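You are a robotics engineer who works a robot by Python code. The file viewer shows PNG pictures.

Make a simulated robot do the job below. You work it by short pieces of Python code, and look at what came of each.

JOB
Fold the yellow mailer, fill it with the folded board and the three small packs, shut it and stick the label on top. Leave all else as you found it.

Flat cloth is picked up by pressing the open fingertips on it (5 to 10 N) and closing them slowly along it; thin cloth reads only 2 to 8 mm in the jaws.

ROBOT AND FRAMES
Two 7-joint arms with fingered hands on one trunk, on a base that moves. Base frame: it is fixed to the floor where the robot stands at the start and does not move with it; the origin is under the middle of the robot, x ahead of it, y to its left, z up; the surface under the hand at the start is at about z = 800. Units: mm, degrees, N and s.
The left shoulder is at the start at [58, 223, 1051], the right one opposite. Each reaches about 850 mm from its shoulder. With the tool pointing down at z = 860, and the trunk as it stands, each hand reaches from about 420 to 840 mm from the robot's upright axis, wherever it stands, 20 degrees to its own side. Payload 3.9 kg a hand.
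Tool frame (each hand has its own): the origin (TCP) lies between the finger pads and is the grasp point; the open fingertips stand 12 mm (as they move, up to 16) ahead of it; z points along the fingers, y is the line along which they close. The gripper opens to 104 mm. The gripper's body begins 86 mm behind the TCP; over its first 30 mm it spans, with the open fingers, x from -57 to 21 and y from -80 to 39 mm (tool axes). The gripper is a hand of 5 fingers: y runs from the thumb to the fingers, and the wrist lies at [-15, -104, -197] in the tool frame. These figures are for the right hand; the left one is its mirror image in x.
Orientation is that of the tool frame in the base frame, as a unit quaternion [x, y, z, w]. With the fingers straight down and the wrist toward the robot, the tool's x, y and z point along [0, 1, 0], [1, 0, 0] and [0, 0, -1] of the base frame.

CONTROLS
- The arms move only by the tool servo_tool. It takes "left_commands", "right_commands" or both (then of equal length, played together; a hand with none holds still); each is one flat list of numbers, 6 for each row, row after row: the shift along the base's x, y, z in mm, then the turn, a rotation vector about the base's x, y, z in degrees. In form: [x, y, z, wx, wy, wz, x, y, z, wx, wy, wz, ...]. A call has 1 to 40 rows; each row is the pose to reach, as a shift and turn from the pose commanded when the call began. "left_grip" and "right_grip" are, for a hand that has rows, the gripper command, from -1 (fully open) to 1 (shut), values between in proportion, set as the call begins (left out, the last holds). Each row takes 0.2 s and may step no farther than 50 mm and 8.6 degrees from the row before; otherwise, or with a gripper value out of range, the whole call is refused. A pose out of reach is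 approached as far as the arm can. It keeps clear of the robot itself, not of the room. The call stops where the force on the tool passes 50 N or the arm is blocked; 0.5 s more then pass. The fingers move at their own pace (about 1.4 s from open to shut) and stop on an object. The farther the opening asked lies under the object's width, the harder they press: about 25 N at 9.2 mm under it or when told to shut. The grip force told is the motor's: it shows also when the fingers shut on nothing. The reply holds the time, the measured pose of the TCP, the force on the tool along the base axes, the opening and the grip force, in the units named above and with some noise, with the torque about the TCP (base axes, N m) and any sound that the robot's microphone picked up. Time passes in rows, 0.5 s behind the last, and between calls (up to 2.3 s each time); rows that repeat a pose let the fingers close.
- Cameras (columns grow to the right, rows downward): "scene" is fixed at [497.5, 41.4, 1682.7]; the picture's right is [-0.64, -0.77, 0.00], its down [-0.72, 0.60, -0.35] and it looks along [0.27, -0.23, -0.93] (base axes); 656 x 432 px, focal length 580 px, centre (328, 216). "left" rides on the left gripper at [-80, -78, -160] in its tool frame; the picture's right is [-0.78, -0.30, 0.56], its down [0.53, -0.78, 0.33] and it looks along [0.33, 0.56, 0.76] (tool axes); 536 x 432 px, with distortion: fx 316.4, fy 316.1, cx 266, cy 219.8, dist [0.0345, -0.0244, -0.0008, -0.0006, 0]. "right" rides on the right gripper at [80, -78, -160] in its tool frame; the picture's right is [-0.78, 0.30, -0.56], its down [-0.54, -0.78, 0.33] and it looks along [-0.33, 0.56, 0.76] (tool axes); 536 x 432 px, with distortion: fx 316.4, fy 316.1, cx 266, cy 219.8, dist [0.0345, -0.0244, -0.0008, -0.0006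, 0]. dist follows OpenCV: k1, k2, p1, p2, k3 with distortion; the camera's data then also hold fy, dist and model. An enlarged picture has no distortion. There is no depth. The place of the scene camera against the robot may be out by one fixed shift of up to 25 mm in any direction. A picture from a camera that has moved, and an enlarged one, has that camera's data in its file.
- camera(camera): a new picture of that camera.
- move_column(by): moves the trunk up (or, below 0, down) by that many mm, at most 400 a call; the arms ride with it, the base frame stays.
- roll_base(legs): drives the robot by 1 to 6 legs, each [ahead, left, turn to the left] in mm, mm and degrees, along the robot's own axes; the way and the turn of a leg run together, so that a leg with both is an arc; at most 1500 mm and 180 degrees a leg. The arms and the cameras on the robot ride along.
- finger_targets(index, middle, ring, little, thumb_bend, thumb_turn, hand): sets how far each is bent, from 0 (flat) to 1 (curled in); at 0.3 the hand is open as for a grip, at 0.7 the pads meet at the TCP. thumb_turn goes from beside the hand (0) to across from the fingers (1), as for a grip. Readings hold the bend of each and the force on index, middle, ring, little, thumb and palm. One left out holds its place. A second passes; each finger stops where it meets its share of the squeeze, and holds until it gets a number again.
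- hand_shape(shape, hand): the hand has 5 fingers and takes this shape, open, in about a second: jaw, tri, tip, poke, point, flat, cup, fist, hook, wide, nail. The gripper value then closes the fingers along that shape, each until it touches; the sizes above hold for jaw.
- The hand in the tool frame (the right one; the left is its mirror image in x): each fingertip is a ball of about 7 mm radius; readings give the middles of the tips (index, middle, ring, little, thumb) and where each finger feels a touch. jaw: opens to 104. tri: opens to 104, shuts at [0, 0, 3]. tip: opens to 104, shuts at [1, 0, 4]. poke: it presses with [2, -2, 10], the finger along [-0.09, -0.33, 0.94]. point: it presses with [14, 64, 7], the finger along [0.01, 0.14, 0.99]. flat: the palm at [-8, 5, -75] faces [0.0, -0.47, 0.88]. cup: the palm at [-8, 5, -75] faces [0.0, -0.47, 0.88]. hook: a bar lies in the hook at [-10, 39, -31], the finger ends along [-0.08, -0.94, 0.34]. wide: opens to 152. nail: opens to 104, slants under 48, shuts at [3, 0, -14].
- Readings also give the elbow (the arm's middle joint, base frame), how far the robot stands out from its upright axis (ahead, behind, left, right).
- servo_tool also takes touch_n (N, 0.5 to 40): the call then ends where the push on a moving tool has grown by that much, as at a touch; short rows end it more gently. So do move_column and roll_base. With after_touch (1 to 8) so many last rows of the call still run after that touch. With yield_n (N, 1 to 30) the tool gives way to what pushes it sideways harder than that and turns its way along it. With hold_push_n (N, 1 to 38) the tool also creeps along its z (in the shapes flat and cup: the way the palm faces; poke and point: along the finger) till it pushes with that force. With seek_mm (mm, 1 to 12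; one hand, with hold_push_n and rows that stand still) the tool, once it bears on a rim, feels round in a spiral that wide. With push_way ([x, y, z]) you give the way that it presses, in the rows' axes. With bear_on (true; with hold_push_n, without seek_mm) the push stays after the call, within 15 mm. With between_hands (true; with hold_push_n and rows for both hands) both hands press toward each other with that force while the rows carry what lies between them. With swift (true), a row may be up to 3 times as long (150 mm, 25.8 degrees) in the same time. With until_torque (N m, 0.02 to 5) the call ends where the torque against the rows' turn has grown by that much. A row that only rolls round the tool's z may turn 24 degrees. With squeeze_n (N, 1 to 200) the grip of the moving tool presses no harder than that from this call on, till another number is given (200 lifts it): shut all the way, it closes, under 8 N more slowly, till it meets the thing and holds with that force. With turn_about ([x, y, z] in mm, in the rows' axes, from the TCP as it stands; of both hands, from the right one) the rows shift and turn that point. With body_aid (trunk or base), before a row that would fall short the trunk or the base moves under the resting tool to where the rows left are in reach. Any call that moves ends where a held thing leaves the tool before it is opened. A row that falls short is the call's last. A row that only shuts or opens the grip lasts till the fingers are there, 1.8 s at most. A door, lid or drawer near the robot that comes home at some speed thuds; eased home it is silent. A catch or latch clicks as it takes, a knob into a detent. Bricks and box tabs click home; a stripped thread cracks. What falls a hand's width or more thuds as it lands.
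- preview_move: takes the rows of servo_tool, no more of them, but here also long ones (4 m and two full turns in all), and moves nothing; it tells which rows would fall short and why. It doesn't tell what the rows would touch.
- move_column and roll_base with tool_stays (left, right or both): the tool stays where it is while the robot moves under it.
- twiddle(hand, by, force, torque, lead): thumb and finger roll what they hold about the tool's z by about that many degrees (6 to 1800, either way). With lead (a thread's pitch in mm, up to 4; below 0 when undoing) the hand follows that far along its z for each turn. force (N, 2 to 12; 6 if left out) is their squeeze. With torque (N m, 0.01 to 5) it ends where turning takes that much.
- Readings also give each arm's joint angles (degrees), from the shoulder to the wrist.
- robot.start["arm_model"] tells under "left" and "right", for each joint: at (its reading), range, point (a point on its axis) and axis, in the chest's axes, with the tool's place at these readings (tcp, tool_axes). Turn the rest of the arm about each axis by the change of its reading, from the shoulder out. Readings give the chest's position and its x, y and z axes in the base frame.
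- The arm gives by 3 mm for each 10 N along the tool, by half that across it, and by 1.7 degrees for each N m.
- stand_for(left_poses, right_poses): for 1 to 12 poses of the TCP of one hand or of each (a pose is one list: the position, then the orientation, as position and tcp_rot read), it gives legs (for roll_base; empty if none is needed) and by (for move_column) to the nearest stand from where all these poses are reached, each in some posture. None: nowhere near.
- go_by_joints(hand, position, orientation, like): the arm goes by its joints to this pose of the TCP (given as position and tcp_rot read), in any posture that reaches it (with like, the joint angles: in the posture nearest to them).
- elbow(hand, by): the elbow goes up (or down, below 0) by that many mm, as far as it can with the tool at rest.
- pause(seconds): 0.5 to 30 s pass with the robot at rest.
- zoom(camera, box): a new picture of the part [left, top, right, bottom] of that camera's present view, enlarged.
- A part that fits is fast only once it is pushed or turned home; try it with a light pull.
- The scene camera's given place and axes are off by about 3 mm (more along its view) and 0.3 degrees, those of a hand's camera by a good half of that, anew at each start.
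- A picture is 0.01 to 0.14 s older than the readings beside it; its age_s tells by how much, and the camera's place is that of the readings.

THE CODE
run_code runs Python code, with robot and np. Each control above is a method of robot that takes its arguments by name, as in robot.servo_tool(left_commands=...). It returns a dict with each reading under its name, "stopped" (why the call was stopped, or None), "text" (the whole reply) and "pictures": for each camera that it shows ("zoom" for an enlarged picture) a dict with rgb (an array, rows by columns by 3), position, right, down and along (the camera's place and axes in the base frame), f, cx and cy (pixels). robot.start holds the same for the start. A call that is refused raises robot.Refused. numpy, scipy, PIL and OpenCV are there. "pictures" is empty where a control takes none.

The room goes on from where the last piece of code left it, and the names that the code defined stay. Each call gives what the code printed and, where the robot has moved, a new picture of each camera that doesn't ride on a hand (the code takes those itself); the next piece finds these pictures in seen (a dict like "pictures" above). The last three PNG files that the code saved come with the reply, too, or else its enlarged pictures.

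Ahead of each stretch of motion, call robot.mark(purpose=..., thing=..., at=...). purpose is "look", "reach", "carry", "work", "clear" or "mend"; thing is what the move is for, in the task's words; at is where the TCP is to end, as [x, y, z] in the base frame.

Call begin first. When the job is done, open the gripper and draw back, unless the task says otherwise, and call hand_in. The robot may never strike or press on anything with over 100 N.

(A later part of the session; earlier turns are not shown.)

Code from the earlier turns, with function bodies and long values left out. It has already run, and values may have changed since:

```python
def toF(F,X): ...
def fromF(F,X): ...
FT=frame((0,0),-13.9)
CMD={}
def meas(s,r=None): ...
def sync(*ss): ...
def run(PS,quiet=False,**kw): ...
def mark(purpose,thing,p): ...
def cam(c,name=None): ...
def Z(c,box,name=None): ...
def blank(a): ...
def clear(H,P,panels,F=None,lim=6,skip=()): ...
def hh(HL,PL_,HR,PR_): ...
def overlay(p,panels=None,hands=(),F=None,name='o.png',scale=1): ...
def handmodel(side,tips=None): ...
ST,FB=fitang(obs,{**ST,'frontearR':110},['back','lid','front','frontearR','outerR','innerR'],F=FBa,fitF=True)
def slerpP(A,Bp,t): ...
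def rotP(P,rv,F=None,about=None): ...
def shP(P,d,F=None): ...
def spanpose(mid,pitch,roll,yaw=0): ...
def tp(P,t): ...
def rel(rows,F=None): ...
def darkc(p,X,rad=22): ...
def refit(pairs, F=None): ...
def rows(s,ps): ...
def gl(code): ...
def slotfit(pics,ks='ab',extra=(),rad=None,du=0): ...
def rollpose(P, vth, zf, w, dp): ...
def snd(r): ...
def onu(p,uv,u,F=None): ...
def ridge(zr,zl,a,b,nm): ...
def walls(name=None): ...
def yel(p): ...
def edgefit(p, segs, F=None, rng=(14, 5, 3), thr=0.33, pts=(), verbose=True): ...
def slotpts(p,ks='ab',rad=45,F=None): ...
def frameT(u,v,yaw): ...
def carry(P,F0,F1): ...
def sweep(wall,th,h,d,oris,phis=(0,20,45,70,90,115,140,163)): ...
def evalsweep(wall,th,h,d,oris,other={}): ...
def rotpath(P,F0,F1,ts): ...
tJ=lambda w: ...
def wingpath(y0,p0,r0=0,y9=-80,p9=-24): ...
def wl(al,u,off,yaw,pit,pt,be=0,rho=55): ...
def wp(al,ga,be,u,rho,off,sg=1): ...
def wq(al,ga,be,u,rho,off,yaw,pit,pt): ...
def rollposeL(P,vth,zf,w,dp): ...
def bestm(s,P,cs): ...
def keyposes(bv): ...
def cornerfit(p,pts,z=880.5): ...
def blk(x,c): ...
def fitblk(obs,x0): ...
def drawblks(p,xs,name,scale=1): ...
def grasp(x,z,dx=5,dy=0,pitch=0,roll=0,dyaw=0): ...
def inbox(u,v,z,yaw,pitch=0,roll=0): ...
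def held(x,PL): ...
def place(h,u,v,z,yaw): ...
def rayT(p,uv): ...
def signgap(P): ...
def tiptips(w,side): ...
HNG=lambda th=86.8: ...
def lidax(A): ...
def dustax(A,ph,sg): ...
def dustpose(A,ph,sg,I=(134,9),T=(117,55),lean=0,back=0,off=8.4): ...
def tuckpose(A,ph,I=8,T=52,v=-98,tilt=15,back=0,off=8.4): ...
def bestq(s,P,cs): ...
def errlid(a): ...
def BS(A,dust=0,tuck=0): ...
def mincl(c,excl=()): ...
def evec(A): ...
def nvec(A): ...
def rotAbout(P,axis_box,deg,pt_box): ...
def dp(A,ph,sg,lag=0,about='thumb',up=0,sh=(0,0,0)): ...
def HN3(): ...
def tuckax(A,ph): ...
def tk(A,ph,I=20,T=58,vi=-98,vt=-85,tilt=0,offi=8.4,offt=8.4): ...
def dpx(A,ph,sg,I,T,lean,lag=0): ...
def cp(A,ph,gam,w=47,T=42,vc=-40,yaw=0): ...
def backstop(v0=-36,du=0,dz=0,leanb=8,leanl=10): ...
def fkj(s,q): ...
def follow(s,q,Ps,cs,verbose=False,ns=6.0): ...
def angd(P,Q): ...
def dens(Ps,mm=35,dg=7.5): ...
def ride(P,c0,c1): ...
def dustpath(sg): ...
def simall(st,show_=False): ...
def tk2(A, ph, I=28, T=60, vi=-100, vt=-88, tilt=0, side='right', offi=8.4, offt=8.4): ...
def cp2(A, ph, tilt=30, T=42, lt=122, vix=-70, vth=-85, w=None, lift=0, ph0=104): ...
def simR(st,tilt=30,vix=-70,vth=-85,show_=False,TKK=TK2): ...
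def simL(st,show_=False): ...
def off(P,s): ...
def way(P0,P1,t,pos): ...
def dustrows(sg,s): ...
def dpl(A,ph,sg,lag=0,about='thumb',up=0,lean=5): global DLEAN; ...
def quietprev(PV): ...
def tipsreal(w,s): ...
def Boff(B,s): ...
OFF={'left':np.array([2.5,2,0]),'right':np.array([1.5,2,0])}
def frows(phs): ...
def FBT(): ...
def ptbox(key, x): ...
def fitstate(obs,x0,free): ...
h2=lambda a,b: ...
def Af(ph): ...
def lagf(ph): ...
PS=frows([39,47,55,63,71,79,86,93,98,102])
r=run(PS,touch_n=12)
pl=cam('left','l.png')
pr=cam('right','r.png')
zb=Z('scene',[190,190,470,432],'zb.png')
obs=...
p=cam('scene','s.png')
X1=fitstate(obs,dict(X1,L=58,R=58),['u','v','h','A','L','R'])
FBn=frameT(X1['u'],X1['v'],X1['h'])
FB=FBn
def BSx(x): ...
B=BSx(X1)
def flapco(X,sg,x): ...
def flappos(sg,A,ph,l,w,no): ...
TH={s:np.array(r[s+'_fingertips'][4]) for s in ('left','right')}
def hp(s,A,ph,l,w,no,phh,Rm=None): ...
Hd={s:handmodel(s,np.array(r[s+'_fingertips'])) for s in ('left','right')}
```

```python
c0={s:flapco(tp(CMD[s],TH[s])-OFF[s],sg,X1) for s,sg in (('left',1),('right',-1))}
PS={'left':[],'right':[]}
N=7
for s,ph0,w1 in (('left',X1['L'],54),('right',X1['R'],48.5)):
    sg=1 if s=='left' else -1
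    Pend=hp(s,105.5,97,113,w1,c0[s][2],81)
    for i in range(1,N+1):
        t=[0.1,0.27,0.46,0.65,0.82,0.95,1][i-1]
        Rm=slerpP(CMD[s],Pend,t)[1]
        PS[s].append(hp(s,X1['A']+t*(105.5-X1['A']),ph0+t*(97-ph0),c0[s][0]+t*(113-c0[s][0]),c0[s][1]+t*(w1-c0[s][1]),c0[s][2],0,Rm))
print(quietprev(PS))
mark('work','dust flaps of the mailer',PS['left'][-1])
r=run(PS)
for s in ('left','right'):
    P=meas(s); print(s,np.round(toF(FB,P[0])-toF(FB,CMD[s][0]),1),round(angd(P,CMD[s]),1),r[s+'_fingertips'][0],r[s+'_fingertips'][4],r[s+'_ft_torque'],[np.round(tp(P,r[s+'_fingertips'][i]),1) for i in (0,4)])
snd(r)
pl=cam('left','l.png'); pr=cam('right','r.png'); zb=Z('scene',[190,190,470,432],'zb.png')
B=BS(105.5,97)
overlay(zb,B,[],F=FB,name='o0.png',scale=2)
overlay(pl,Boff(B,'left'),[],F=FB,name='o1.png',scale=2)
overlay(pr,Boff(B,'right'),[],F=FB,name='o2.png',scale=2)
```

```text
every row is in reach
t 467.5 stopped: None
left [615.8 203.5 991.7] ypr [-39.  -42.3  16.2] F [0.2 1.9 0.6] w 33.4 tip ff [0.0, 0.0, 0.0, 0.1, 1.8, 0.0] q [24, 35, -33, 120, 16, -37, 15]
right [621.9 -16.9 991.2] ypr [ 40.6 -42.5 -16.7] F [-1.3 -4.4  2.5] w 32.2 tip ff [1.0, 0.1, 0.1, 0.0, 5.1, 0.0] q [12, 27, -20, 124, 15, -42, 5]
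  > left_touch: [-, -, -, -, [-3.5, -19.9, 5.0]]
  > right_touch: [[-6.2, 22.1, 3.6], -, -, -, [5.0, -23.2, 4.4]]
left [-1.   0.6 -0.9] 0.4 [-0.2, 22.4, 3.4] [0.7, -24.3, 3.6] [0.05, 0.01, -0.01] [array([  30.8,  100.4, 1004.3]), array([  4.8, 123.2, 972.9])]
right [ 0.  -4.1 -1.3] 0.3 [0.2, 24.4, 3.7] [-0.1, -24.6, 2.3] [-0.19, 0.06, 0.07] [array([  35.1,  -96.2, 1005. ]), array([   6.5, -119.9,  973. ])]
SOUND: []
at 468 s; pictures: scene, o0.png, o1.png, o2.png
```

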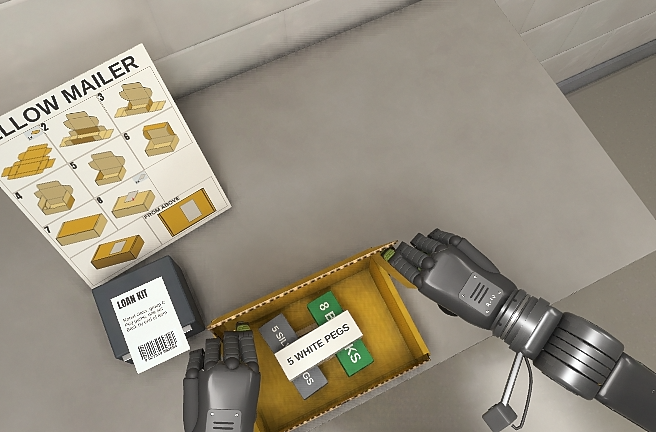

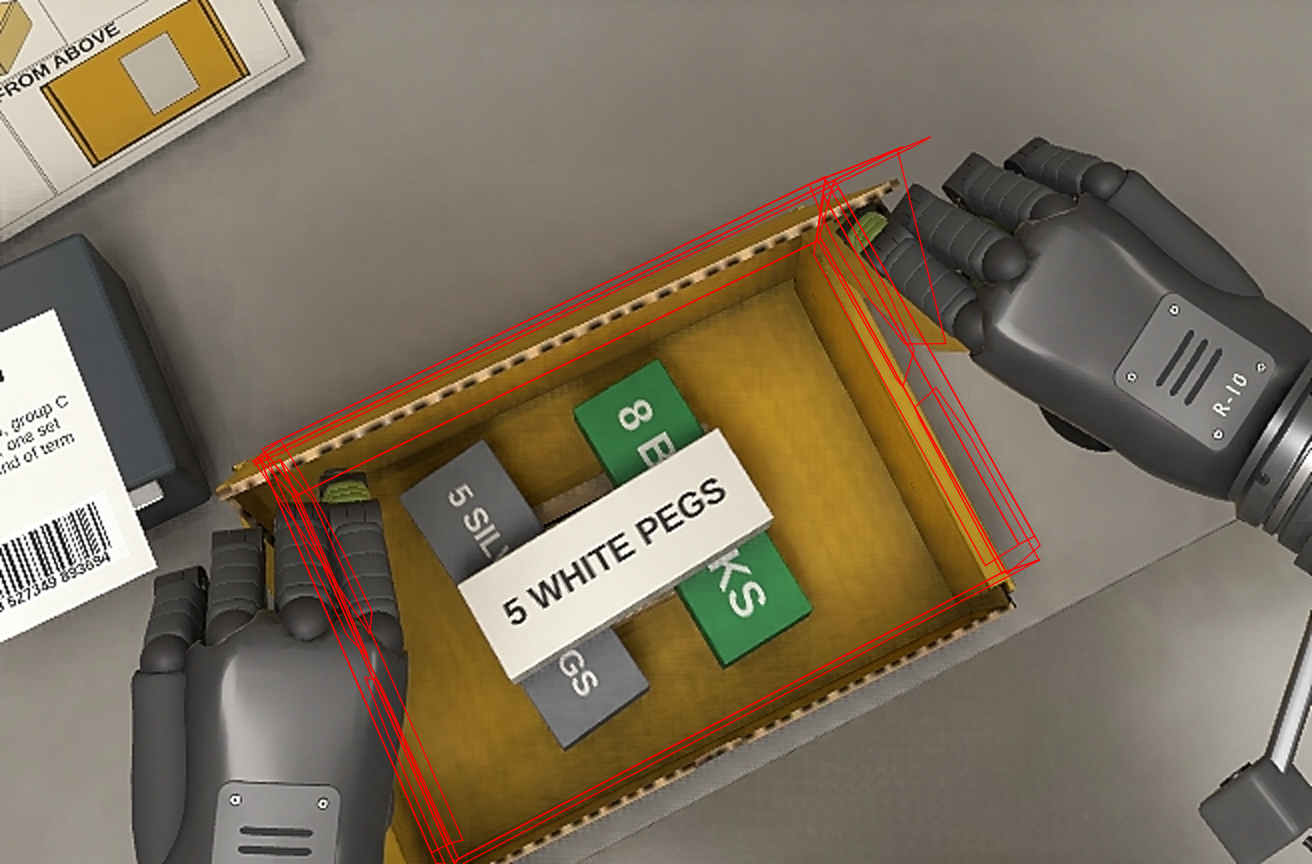

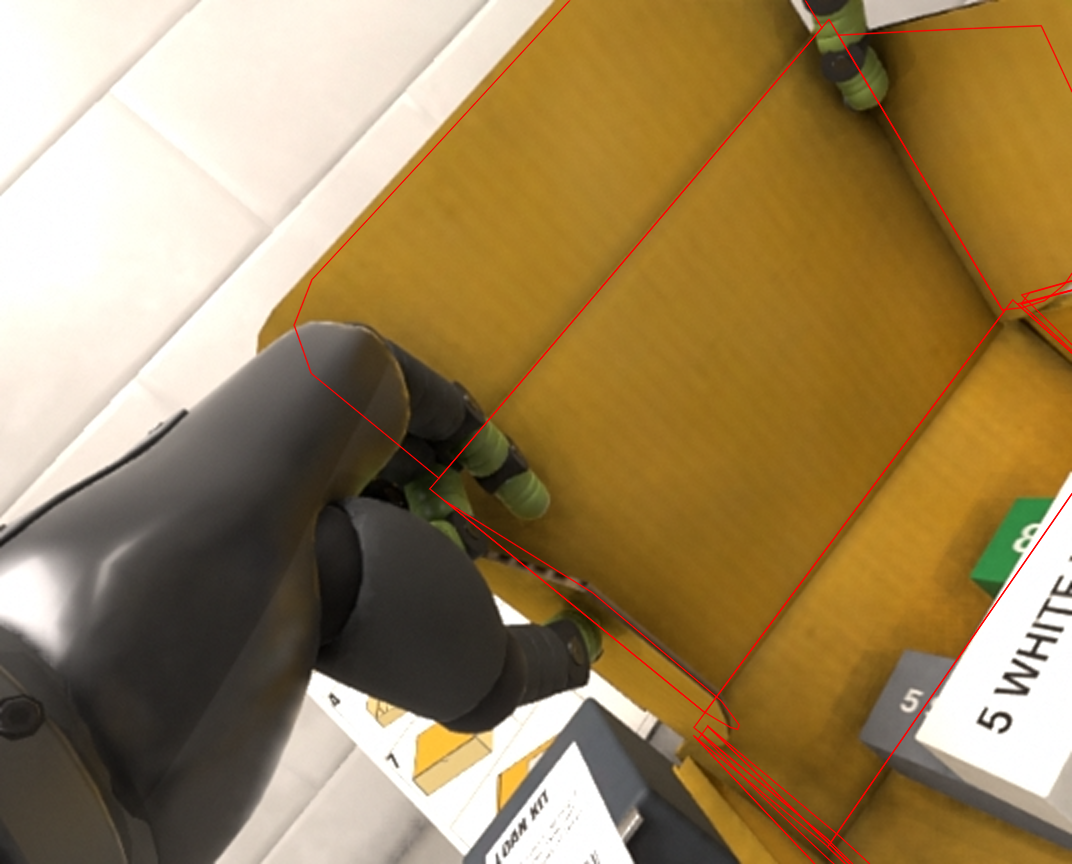

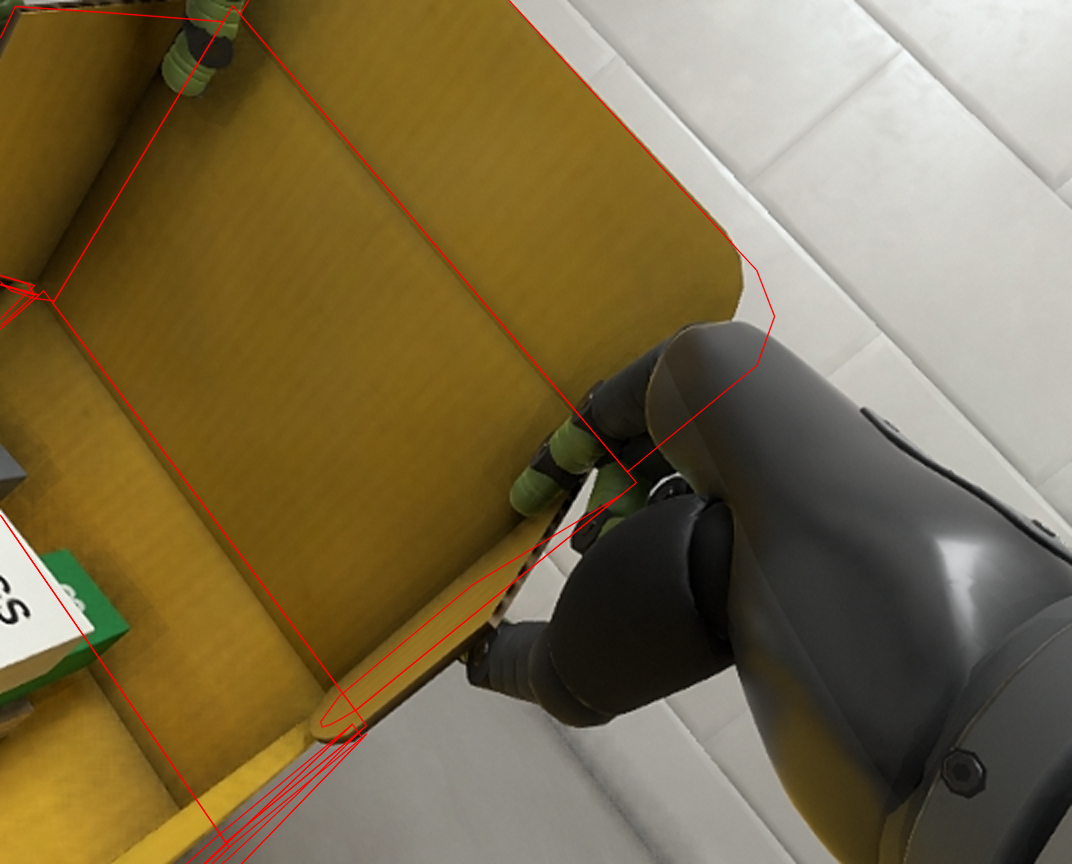

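```python
z1=Z('right',[110,310,230,410],'z1.png'); z2=Z('left',[450,110,536,200],'z2.png'); z3=Z('scene',[350,215,440,305],'z3.png')
obs=[(zb,None,('fix',(-82,-128,880.5)),h2(1016,583)),(zb,None,('fix',(-87,-124,878)),h2(1013,603)),(zb,None,('dust',-1,70,68),h2(922,350)),(zb,None,('dust',-1,128,68),h2(975,351)),
     (zb,None,('lid',0,116.7),h2(237,466)),
     (pl,'left',('lid',0,-116.7),h2(1008,315)),(pl,'left',('dust',1,128,68),h2(587,588)),(pl,'left',('fix',(82,128,880.5)),h2(673,765)),
     (pr,'right',('dust',1,128,68),h2(17,8)),(pr,'right',('dust',-1,70,68),h2(358,740)),(pr,'right',('dust',-1,128,68),h2(494,628)),(pr,'right',('lid',0,116.7),h2(42,283)),
     (pr,'right',('dust',-1,153,0),h2(586,470))]
X2=fitstate(obs,dict(X1,v=105,L=108,R=78,A=107),['u','v','h','A','L','R']); print({k:round(float(v),1) for k,v in X2.items()})
```

```text
[[-0.4, 0.5], [-0.8, -0.5], [7.1, -0.4], [3.1, -0.1], [6.8, -4.0], [-1.2, 6.0], [0.7, 0.1], [0.7, -2.5], [0.6, -0.9], [-2.6, -0.4], [-0.9, -0.8], [-4.0, 0.0], [3.1, -2.0]]
{'u': 596.0, 'v': 105.7, 'h': -1.0, 'A': 106.0, 'L': 110.0, 'R': 75.6, 'T': 0.0}
at 468 s; pictures: z1.png, z2.png, z3.png
```

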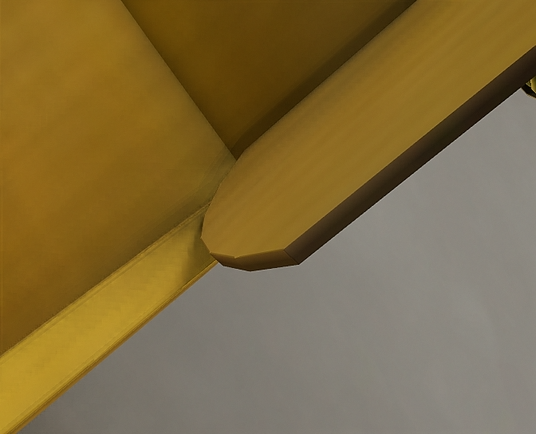

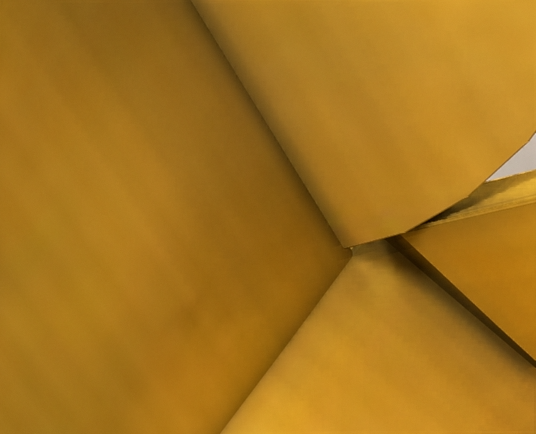

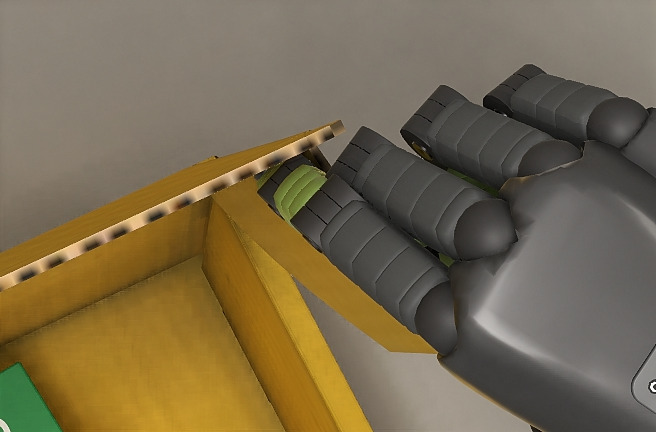

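```python
FB=frameT(X2['u'],X2['v'],X2['h'])
B=BSx(X2)
p=cam('scene','s.png')
overlay(zb,B,[],F=FB,name='o0.png',scale=2)
overlay(pl,Boff(B,'left'),[],F=FB,name='o1.png',scale=2)
overlay(pr,Boff(B,'right'),[],F=FB,name='o2.png',scale=2)
for s,sg in (('left',1),('right',-1)):
    print(s,[flapco(tp(meas(s),r[s+'_fingertips'][i])-OFF[s],sg,X2) for i in (0,4)])
```

```text
left [array([134.7,  27.9,  23.4]), array([111.9,  52.6,  -9. ])]
right [array([132.2,   5.3,   7.1]), array([109.1,  45.9,  -7.8])]
at 468 s; pictures: o0.png, o1.png, o2.png
```

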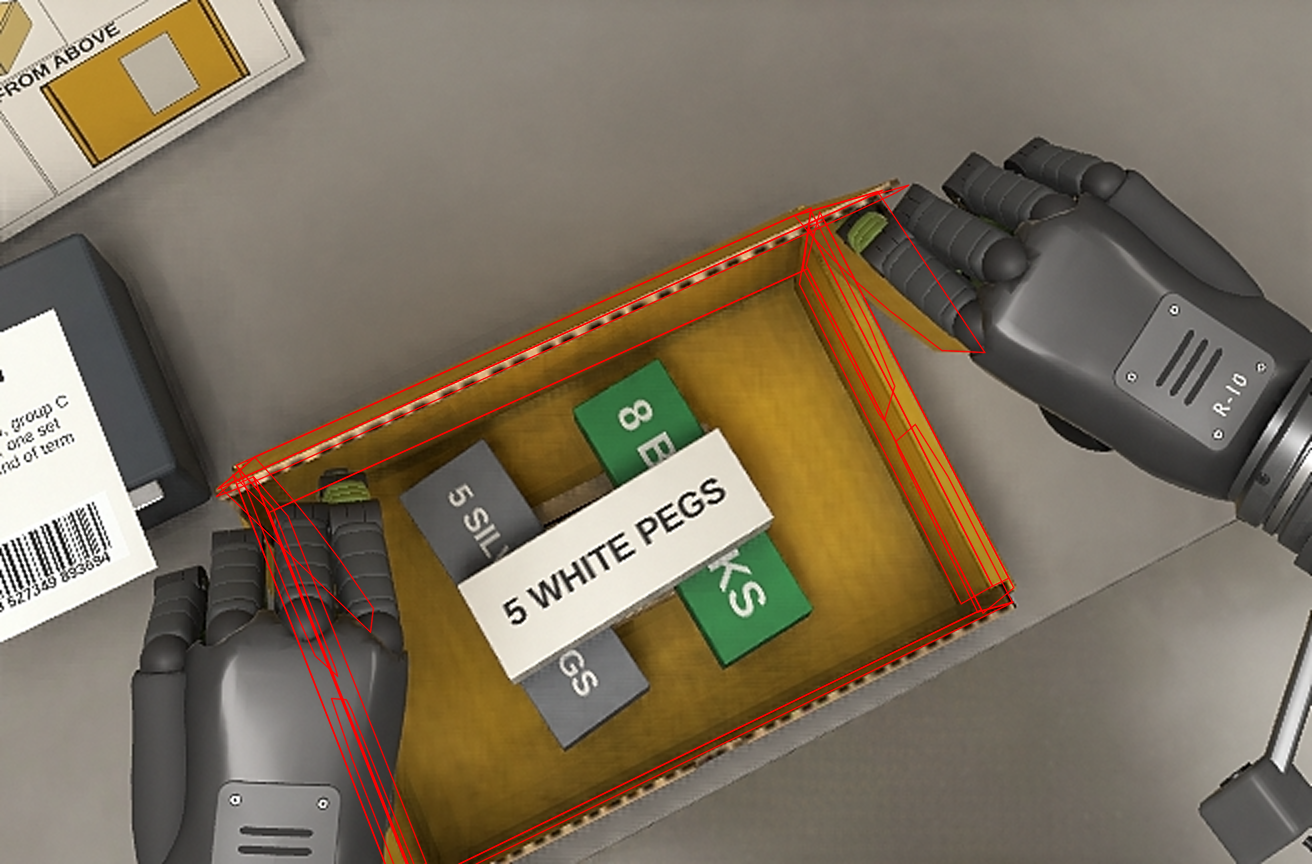

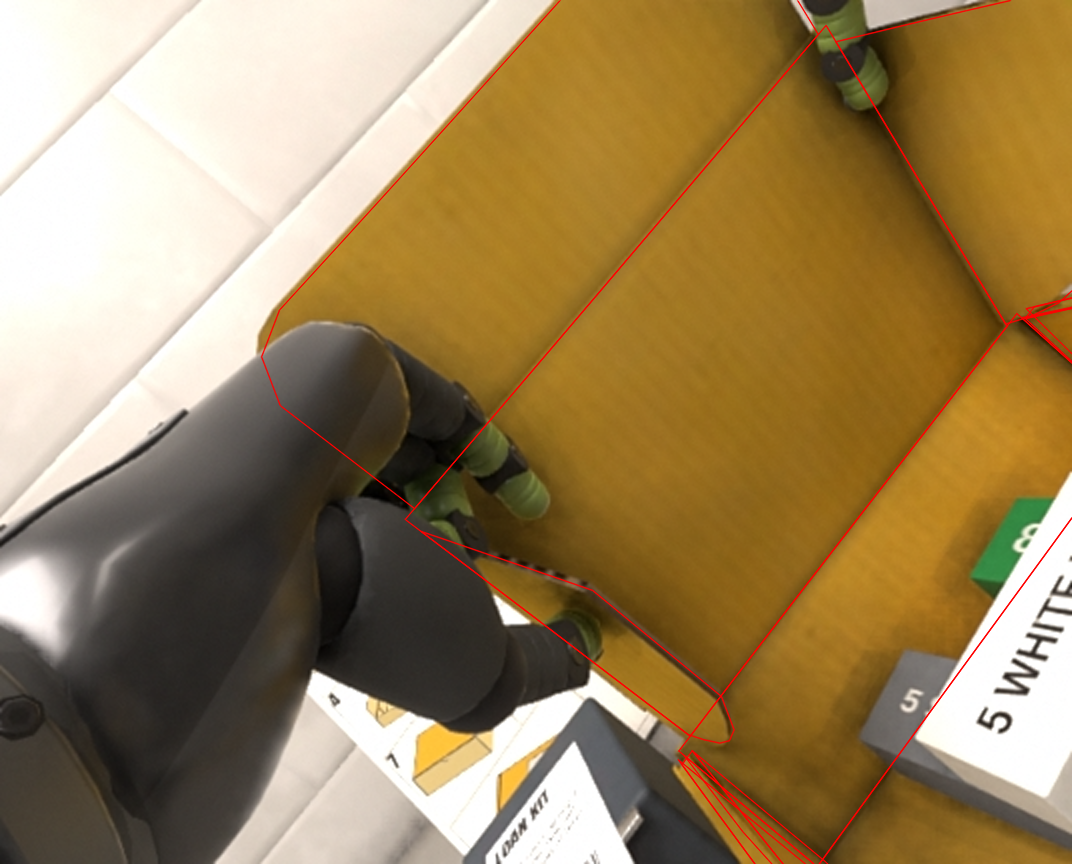

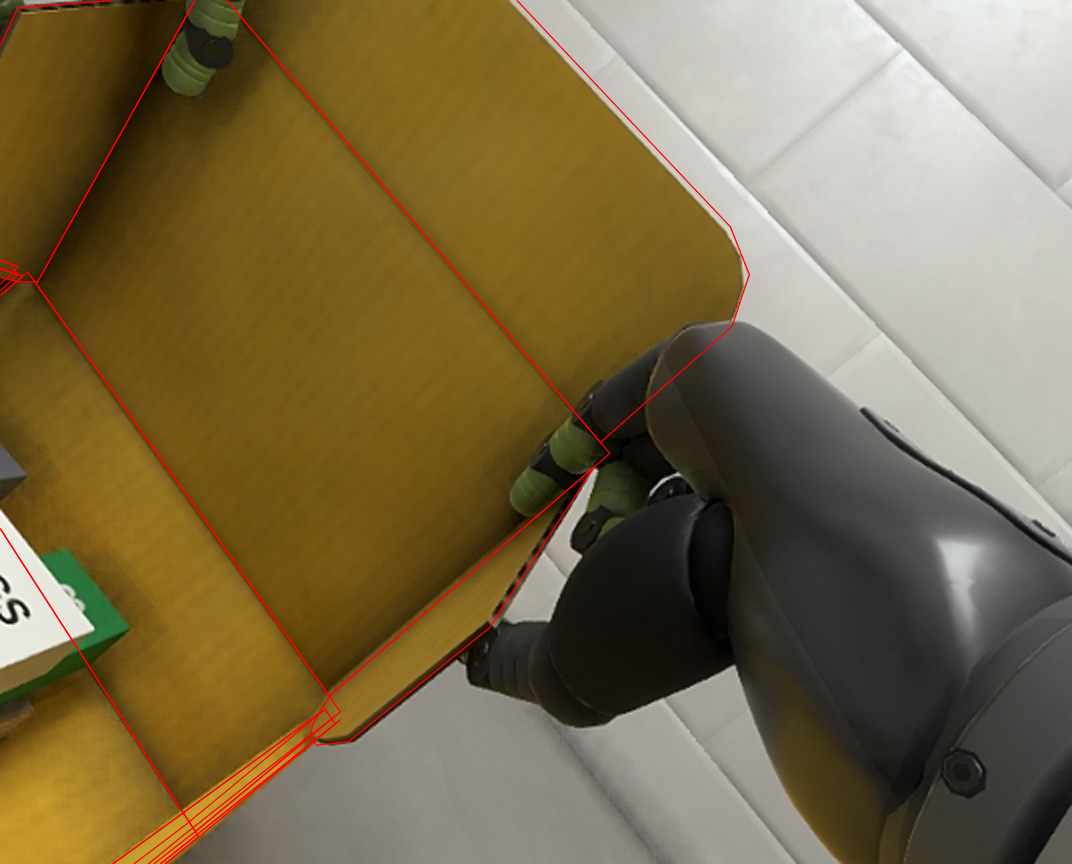

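```python
TH={s:np.array(r[s+'_fingertips'][4]) for s in ('left','right')}
M0={s:meas(s) for s in ('left','right')}
def Rlid(P,dA): return rotAbout(P,(0,-1,0),dA,HN3())
print(np.round(toF(FB,Rlid((fromF(FB,HN3()+100*evec(106)),np.eye(3)),-7)[0])-HN3()-100*evec(99),2))
PS={'left':[],'right':[]}
sched=[(104.5,0),(102,0),(99.5,0.1),(99,0.35),(99,0.65),(99,0.9),(99,1)]
for A,t in sched:
    PS['left'].append(hp('left',A,110+t*(103-110),112.5,52.6,-9.0,0,Rlid(M0['left'],A-106)[1]))
    Rr=rotAbout(Rlid(M0['right'],A-106),evec(A),-3*t,HN3())[1]
    PS['right'].append(hp('right',A,76.5+t*(99-76.5),110.5,46+t*1.5,-7.8,0,Rr))
print([np.round(toF(FB,PS[s][0][0])-toF(FB,CMD[s][0]),1) for s in PS],quietprev(PS))
Hd={s:handmodel(s,np.array(r[s+'_fingertips'])) for s in ('left','right')}
print(clear(Hd['right'],shP(PS['right'][-1],-OFF['right'],FB),BS(99,99),lim=9))
mark('work','dust flaps of the mailer',PS['right'][-1])
r=run(PS)
def report():
    for s in ('left','right'):
        P=meas(s); print(s,np.round(toF(FB,P[0])-toF(FB,CMD[s][0]),1),round(angd(P,CMD[s]),1),r[s+'_fingertips'][0],r[s+'_fingertips'][4],r[s+'_ft_torque'],[np.round(tp(P,r[s+'_fingertips'][i]),1) for i in (0,4)])
    snd(r)
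def views(B):
    global pl,pr,zb
    pl=cam('left','l.png'); pr=cam('right','r.png'); zb=Z('scene',[190,190,470,432],'zb.png')
    overlay(zb,B,[],F=FB,name='o0.png',scale=2)
    overlay(pl,Boff(B,'left'),[],F=FB,name='o1.png',scale=2)
    overlay(pr,Boff(B,'right'),[],F=FB,name='o2.png',scale=2)
report(); views(BSx(dict(X2,A=99,L=103,R=99)))
```

```text
[ 0.  0. -0.]
[array([1.7, 0.5, 1.4]), array([ 2.2, -3.4,  1.4])] every row is in reach
{'index1-tuck': 5, 'index2-lid': -1, 'index2-tuck': 0, 'index3-lid': -1, 'index3-tuck': 2, 'middle1-dustR': 6, 'middle1-lid': 4, 'middle1-tuck': 3, 'middle2-dustR': 3, 'middle2-lid': 4, 'middle2-tuck': 3, 'middle3-dustR': 5, 'ring1-dustR': 6, 'ring1-lid': 8, 'ring2-dustR': 6, 'ring2-lid': 8, 'thumb1-dustR': 7, 'thumb2-dustR': 0}
t 470.2 stopped: None
left [630.1 212.1 998.1] ypr [-35.8 -36.5  10.5] F [-0.3  1.2 -0.2] w 33.8 tip ff [0.0, 0.0, 0.0, 0.0, 1.2, 0.0] q [32, 37, -36, 117, 27, -44, 14]
right [631.4   0.5 997.3] ypr [ 33.6 -37.3 -10.4] F [ 0.1 -2.  -0.3] w 34.0 tip ff [0.1, 0.1, 0.0, 0.1, 1.9, 0.0] q [19, 23, -22, 123, 13, -55, 9]
  > left_touch: [-, -, -, -, [-5.0, -20.1, 5.3]]
  > right_touch: [-, -, -, -, [4.8, -21.0, 5.0]]
left [ 0.9  2.4 -1.7] 0.5 [-0.2, 22.4, 3.4] [0.1, -24.1, 3.3] [0.05, 0.03, 0.0] [array([  48.8,   96. , 1008.7]), array([ 18.2, 117.5, 981.2])]
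right [ 0.5 -0.3 -0.8] 0.1 [0.1, 22.9, 3.0] [0.5, -24.0, 3.2] [0.01, -0.03, 0.02] [array([  53.9,  -93.5, 1008.8]), array([  23.2, -114.3,  980.2])]
SOUND: []
at 470 s; pictures: scene, o0.png, o1.png, o2.png
```

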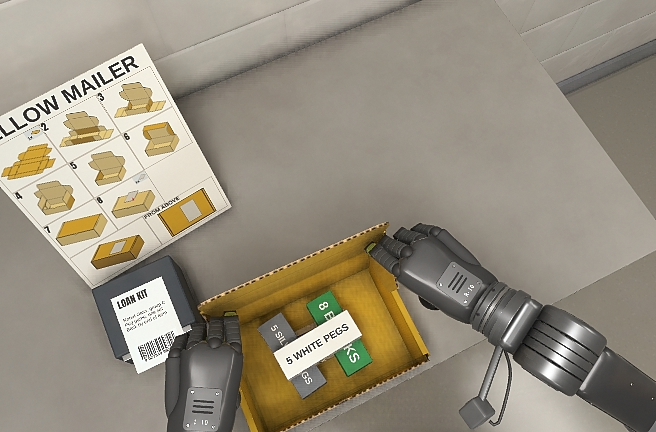

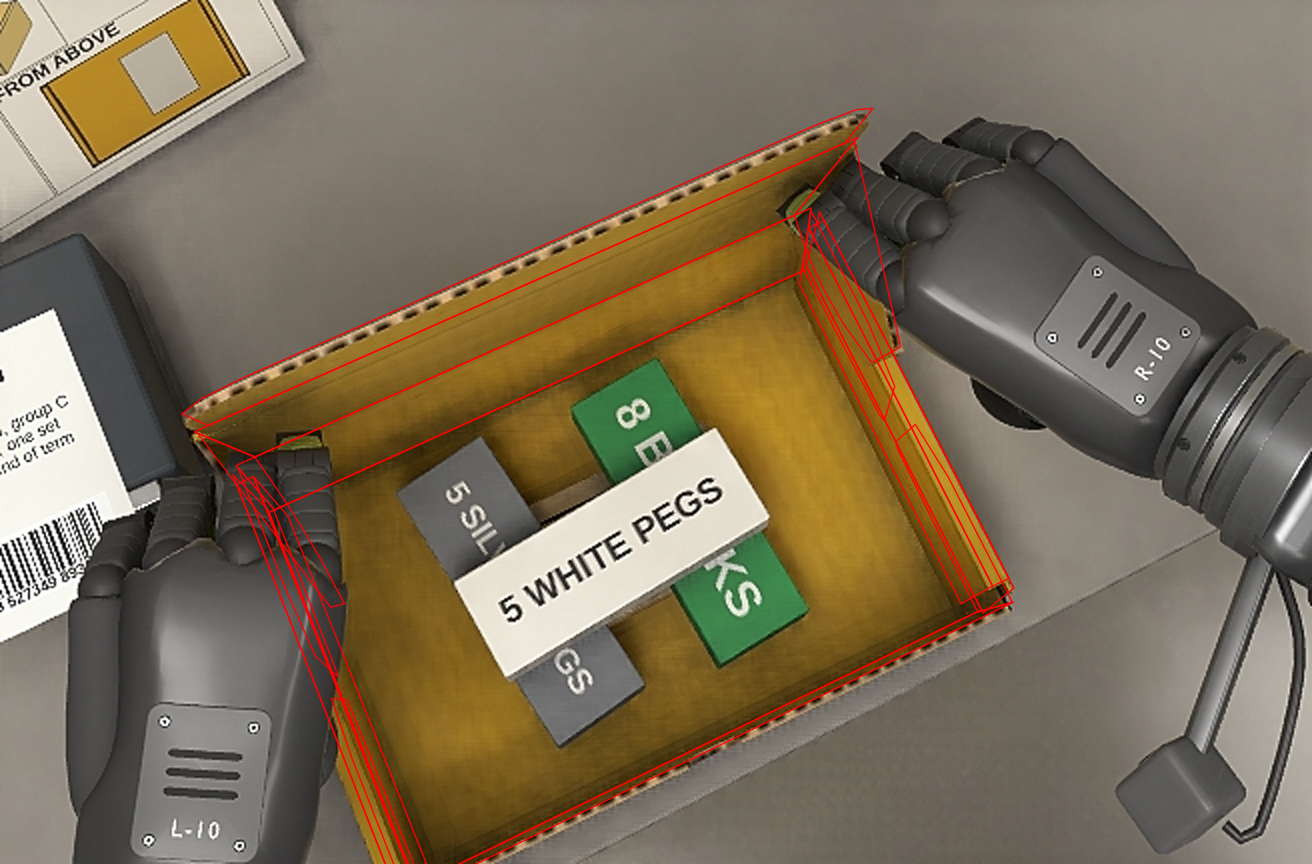

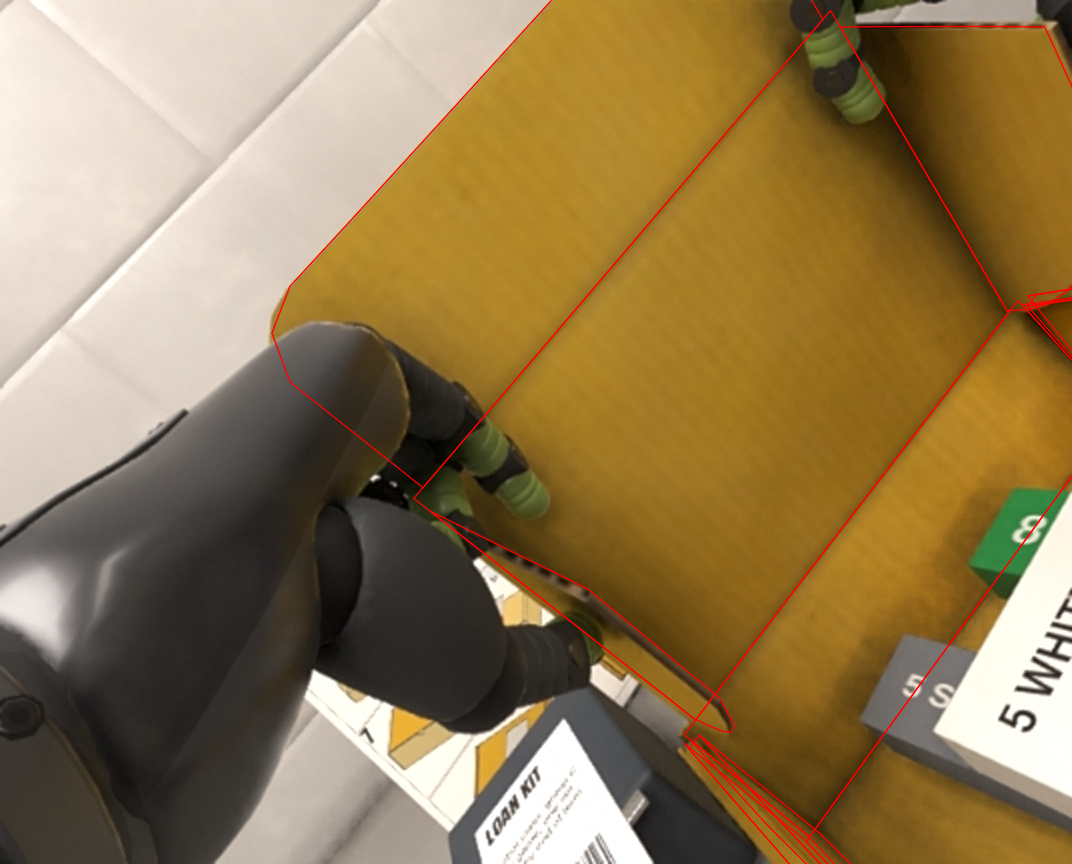

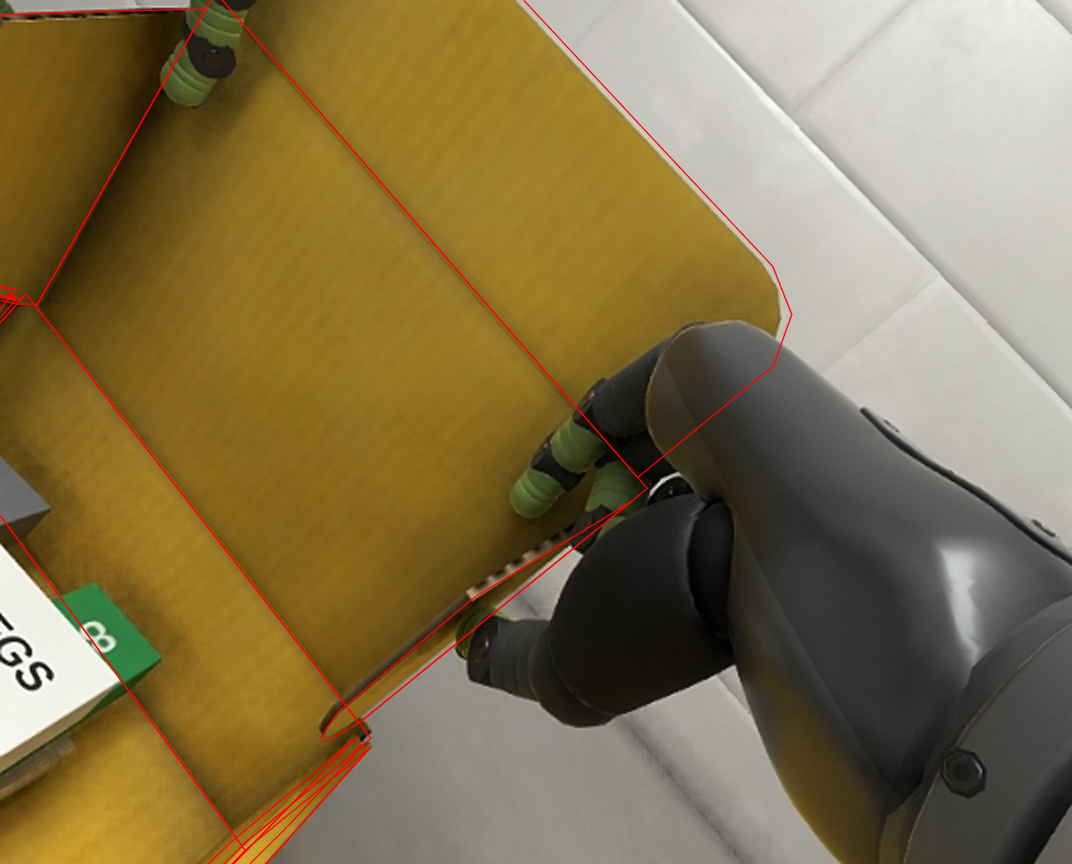

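```python
Hd={s:handmodel(s,np.array(r[s+'_fingertips'])) for s in ('left','right')}
def tablegap(H,P):
    nm,pts,rad=H; X=toF(FT,P[0]+pts@P[1].T)
    du=np.maximum(497.5-X[:,0],0); dz=np.maximum(X[:,2]-800,0); d=np.hypot(du,dz)-rad
    i=d.argmin(); return round(d[i]),nm[i]
base={'left':shP(CMD['left'],(0,-3,0),FB),'right':CMD['right']}
As=[101.5,106,112,118,124,130,135,139,142]
PS={s:[Rlid(base[s],A-99) for A in As] for s in base}
for A,PLq,PRq in list(zip(As,PS['left'],PS['right']))[3:]:
    Bq=BS(A,101)
    print(A,clear(Hd['left'],shP(PLq,-OFF['left'],FB),Bq,F=FB,lim=8,skip=('lid','tuck','dustL','dustR')),clear(Hd['right'],shP(PRq,-OFF['right'],FB),Bq,F=FB,lim=8,skip=('lid','tuck','dustL','dustR')),hh(Hd['left'],PLq,Hd['right'],PRq),tablegap(Hd['left'],PLq),tablegap(Hd['right'],PRq))
print(quietprev(PS))
```

```text
118 {'index2-lid': 5, 'index2-tuck': 6, 'index3-lid': 6, 'index3-tuck': 7, 'middle2-dustL': 8, 'ring1-dustL': 8, 'ring2-dustL': 8, 'thumb1-dustL': 5, 'thumb2-dustL': -5} {'index1-tuck': 5, 'index2-lid': -1, 'index2-tuck': 1, 'index3-lid': 0, 'index3-tuck': 2, 'middle1-dustR': 7, 'middle1-lid': 3, 'middle1-tuck': 3, 'middle2-dustR': 3, 'middle2-lid': 3, 'middle2-tuck': 3, 'middle3-dustR': 6, 'ring1-dustR': 6, 'ring1-lid': 8, 'ring2-dustR': 6, 'ring2-lid': 8, 'thumb2-dustR': 0} (150, 'index1', 'index1') (148, np.str_('thumb2')) (148, np.str_('thumb2'))
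124 {'index2-lid': 5, 'index2-tuck': 6, 'index3-lid': 6, 'index3-tuck': 6, 'middle2-dustL': 8, 'ring1-dustL': 8, 'ring2-dustL': 8, 'thumb1-dustL': 5, 'thumb2-dustL': -5} {'index1-tuck': 5, 'index2-lid': -1, 'index2-tuck': 1, 'index3-lid': 0, 'index3-tuck': 2, 'middle1-dustR': 7, 'middle1-lid': 3, 'middle1-tuck': 3, 'middle2-dustR': 3, 'middle2-lid': 3, 'middle2-tuck': 3, 'middle3-dustR': 6, 'ring1-dustR': 6, 'ring1-lid': 8, 'ring2-dustR': 6, 'ring2-lid': 8, 'thumb2-dustR': 0} (150, 'index1', 'index1') (137, np.str_('thumb1')) (137, np.str_('thumb1'))
130 {'index2-lid': 5, 'index2-tuck': 6, 'index3-lid': 6, 'index3-tuck': 6, 'middle2-dustL': 8, 'ring1-dustL': 8, 'ring2-dustL': 8, 'thumb1-dustL': 5, 'thumb2-dustL': -5} {'index1-tuck': 5, 'index2-lid': -1, 'index2-tuck': 0, 'index3-lid': 0, 'index3-tuck': 2, 'middle1-dustR': 7, 'middle1-lid': 3, 'middle1-tuck': 3, 'middle2-dustR': 3, 'middle2-lid': 3, 'middle2-tuck': 3, 'middle3-dustR': 6, 'ring1-dustR': 6, 'ring1-lid': 8, 'ring2-dustR': 6, 'ring2-lid': 8, 'thumb2-dustR': 0} (150, 'index1', 'index1') (123, np.str_('thumb1')) (124, np.str_('thumb1'))
135 {'index2-lid': 5, 'index2-tuck': 5, 'index3-lid': 5, 'index3-tuck': 6, 'middle1-tuck': 8, 'middle2-dustL': 8, 'middle2-tuck': 8, 'ring1-dustL': 8, 'ring2-dustL': 8, 'thumb1-dustL': 5, 'thumb2-dustL': -5} {'index1-tuck': 5, 'index2-lid': -1, 'index2-tuck': 0, 'index3-lid': 0, 'index3-tuck': 2, 'middle1-dustR': 7, 'middle1-lid': 3, 'middle1-tuck': 2, 'middle2-dustR': 4, 'middle2-lid': 3, 'middle2-tuck': 2, 'middle3-dustR': 6, 'ring1-dustR': 6, 'ring1-lid': 8, 'ring2-dustR': 6, 'ring2-lid': 8, 'thumb2-dustR': 0} (150, 'index1', 'index1') (110, np.str_('thumb1')) (112, np.str_('thumb1'))
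139 {'index2-lid': 5, 'index2-tuck': 5, 'index3-lid': 5, 'index3-tuck': 6, 'middle1-tuck': 8, 'middle2-tuck': 8, 'ring1-dustL': 8, 'ring2-dustL': 8, 'thumb1-dustL': 5, 'thumb2-dustL': -5} {'index1-tuck': 5, 'index2-lid': -1, 'index2-tuck': 0, 'index3-lid': -1, 'index3-tuck': 2, 'middle1-dustR': 7, 'middle1-lid': 3, 'middle1-tuck': 2, 'middle2-dustR': 4, 'middle2-lid': 3, 'middle2-tuck': 2, 'middle3-dustR': 6, 'ring1-dustR': 6, 'ring1-lid': 8, 'ring2-dustR': 6, 'ring2-lid': 8, 'thumb2-dustR': 0} (150, 'index1', 'index1') (100, np.str_('thumb1')) (102, np.str_('thenar'))
142 {'index2-lid': 5, 'index2-tuck': 5, 'index3-lid': 5, 'index3-tuck': 6, 'middle1-tuck': 8, 'middle2-tuck': 8, 'thumb1-dustL': 5, 'thumb2-dustL': -5} {'index1-tuck': 5, 'index2-lid': -1, 'index2-tuck': 0, 'index3-lid': -1, 'index3-tuck': 2, 'middle1-dustR': 7, 'middle1-lid': 3, 'middle1-tuck': 2, 'middle2-dustR': 4, 'middle2-lid': 3, 'middle2-tuck': 2, 'middle3-dustR': 6, 'ring1-dustR': 6, 'ring1-lid': 8, 'ring2-dustR': 6, 'ring2-lid': 8, 'thumb2-dustR': 0} (150, 'index1', 'index1') (91, np.str_('thenar')) (92, np.str_('thenar'))
every row is in reach
at 470 s; pictures: scene
```

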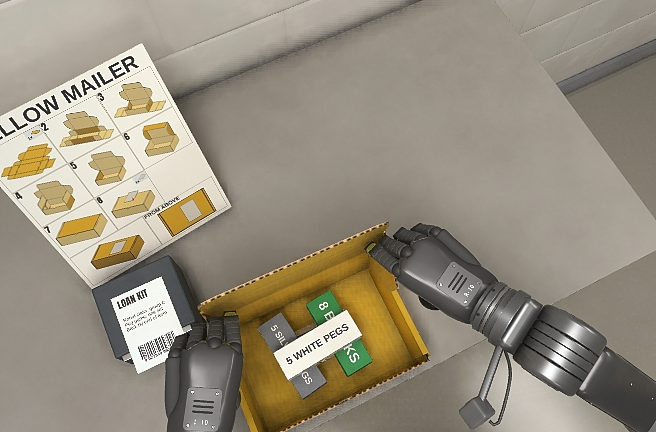

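```python
As=[101.5,106,112,118,124,130,135.5,140,143]
PS={s:[Rlid(base[s],A-99) for A in As] for s in base}
mark('work','lid of the mailer',PS['right'][-1])
r=run(PS)
report(); views(BSx(dict(X2,A=143,L=103,R=101)))
```

```text
t 473.3 stopped: None
left [561.7 207.8 928.7] ypr [-82.9 -62.4  69.3] F [ 0.1  0.  -0.4] w 33.9 tip ff [0.0, 0.0, 0.0, 0.0, 0.0, 0.0] q [-6, 18, -18, 103, -11, 26, -1]
right [565.1   1.1 930. ] ypr [ 82.8 -63.1 -71.1] F [0.6 0.2 0. ] w 34.0 tip ff [0.0, 0.0, 0.1, 0.1, 0.0, 0.0] q [-13, 6, -11, 107, -19, 25, -4]
left [ 0.8 -0.1  0.2] 0.5 [-0.2, 22.4, 3.4] [0.3, -25.0, 3.2] [-0.02, 0.01, -0.01] [array([-31.4,  90.5, 947.9]), array([-34.6, 112.7, 906.2])]
right [ 2.7 -0.9 -1.1] 0.4 [0.1, 22.9, 3.0] [0.5, -24.0, 3.2] [-0.03, -0.02, 0.0] [array([-25.1, -94.2, 949.9]), array([ -27.2, -114.9,  907.9])]
SOUND: []
at 473 s; pictures: scene, o0.png, o1.png, o2.png
```

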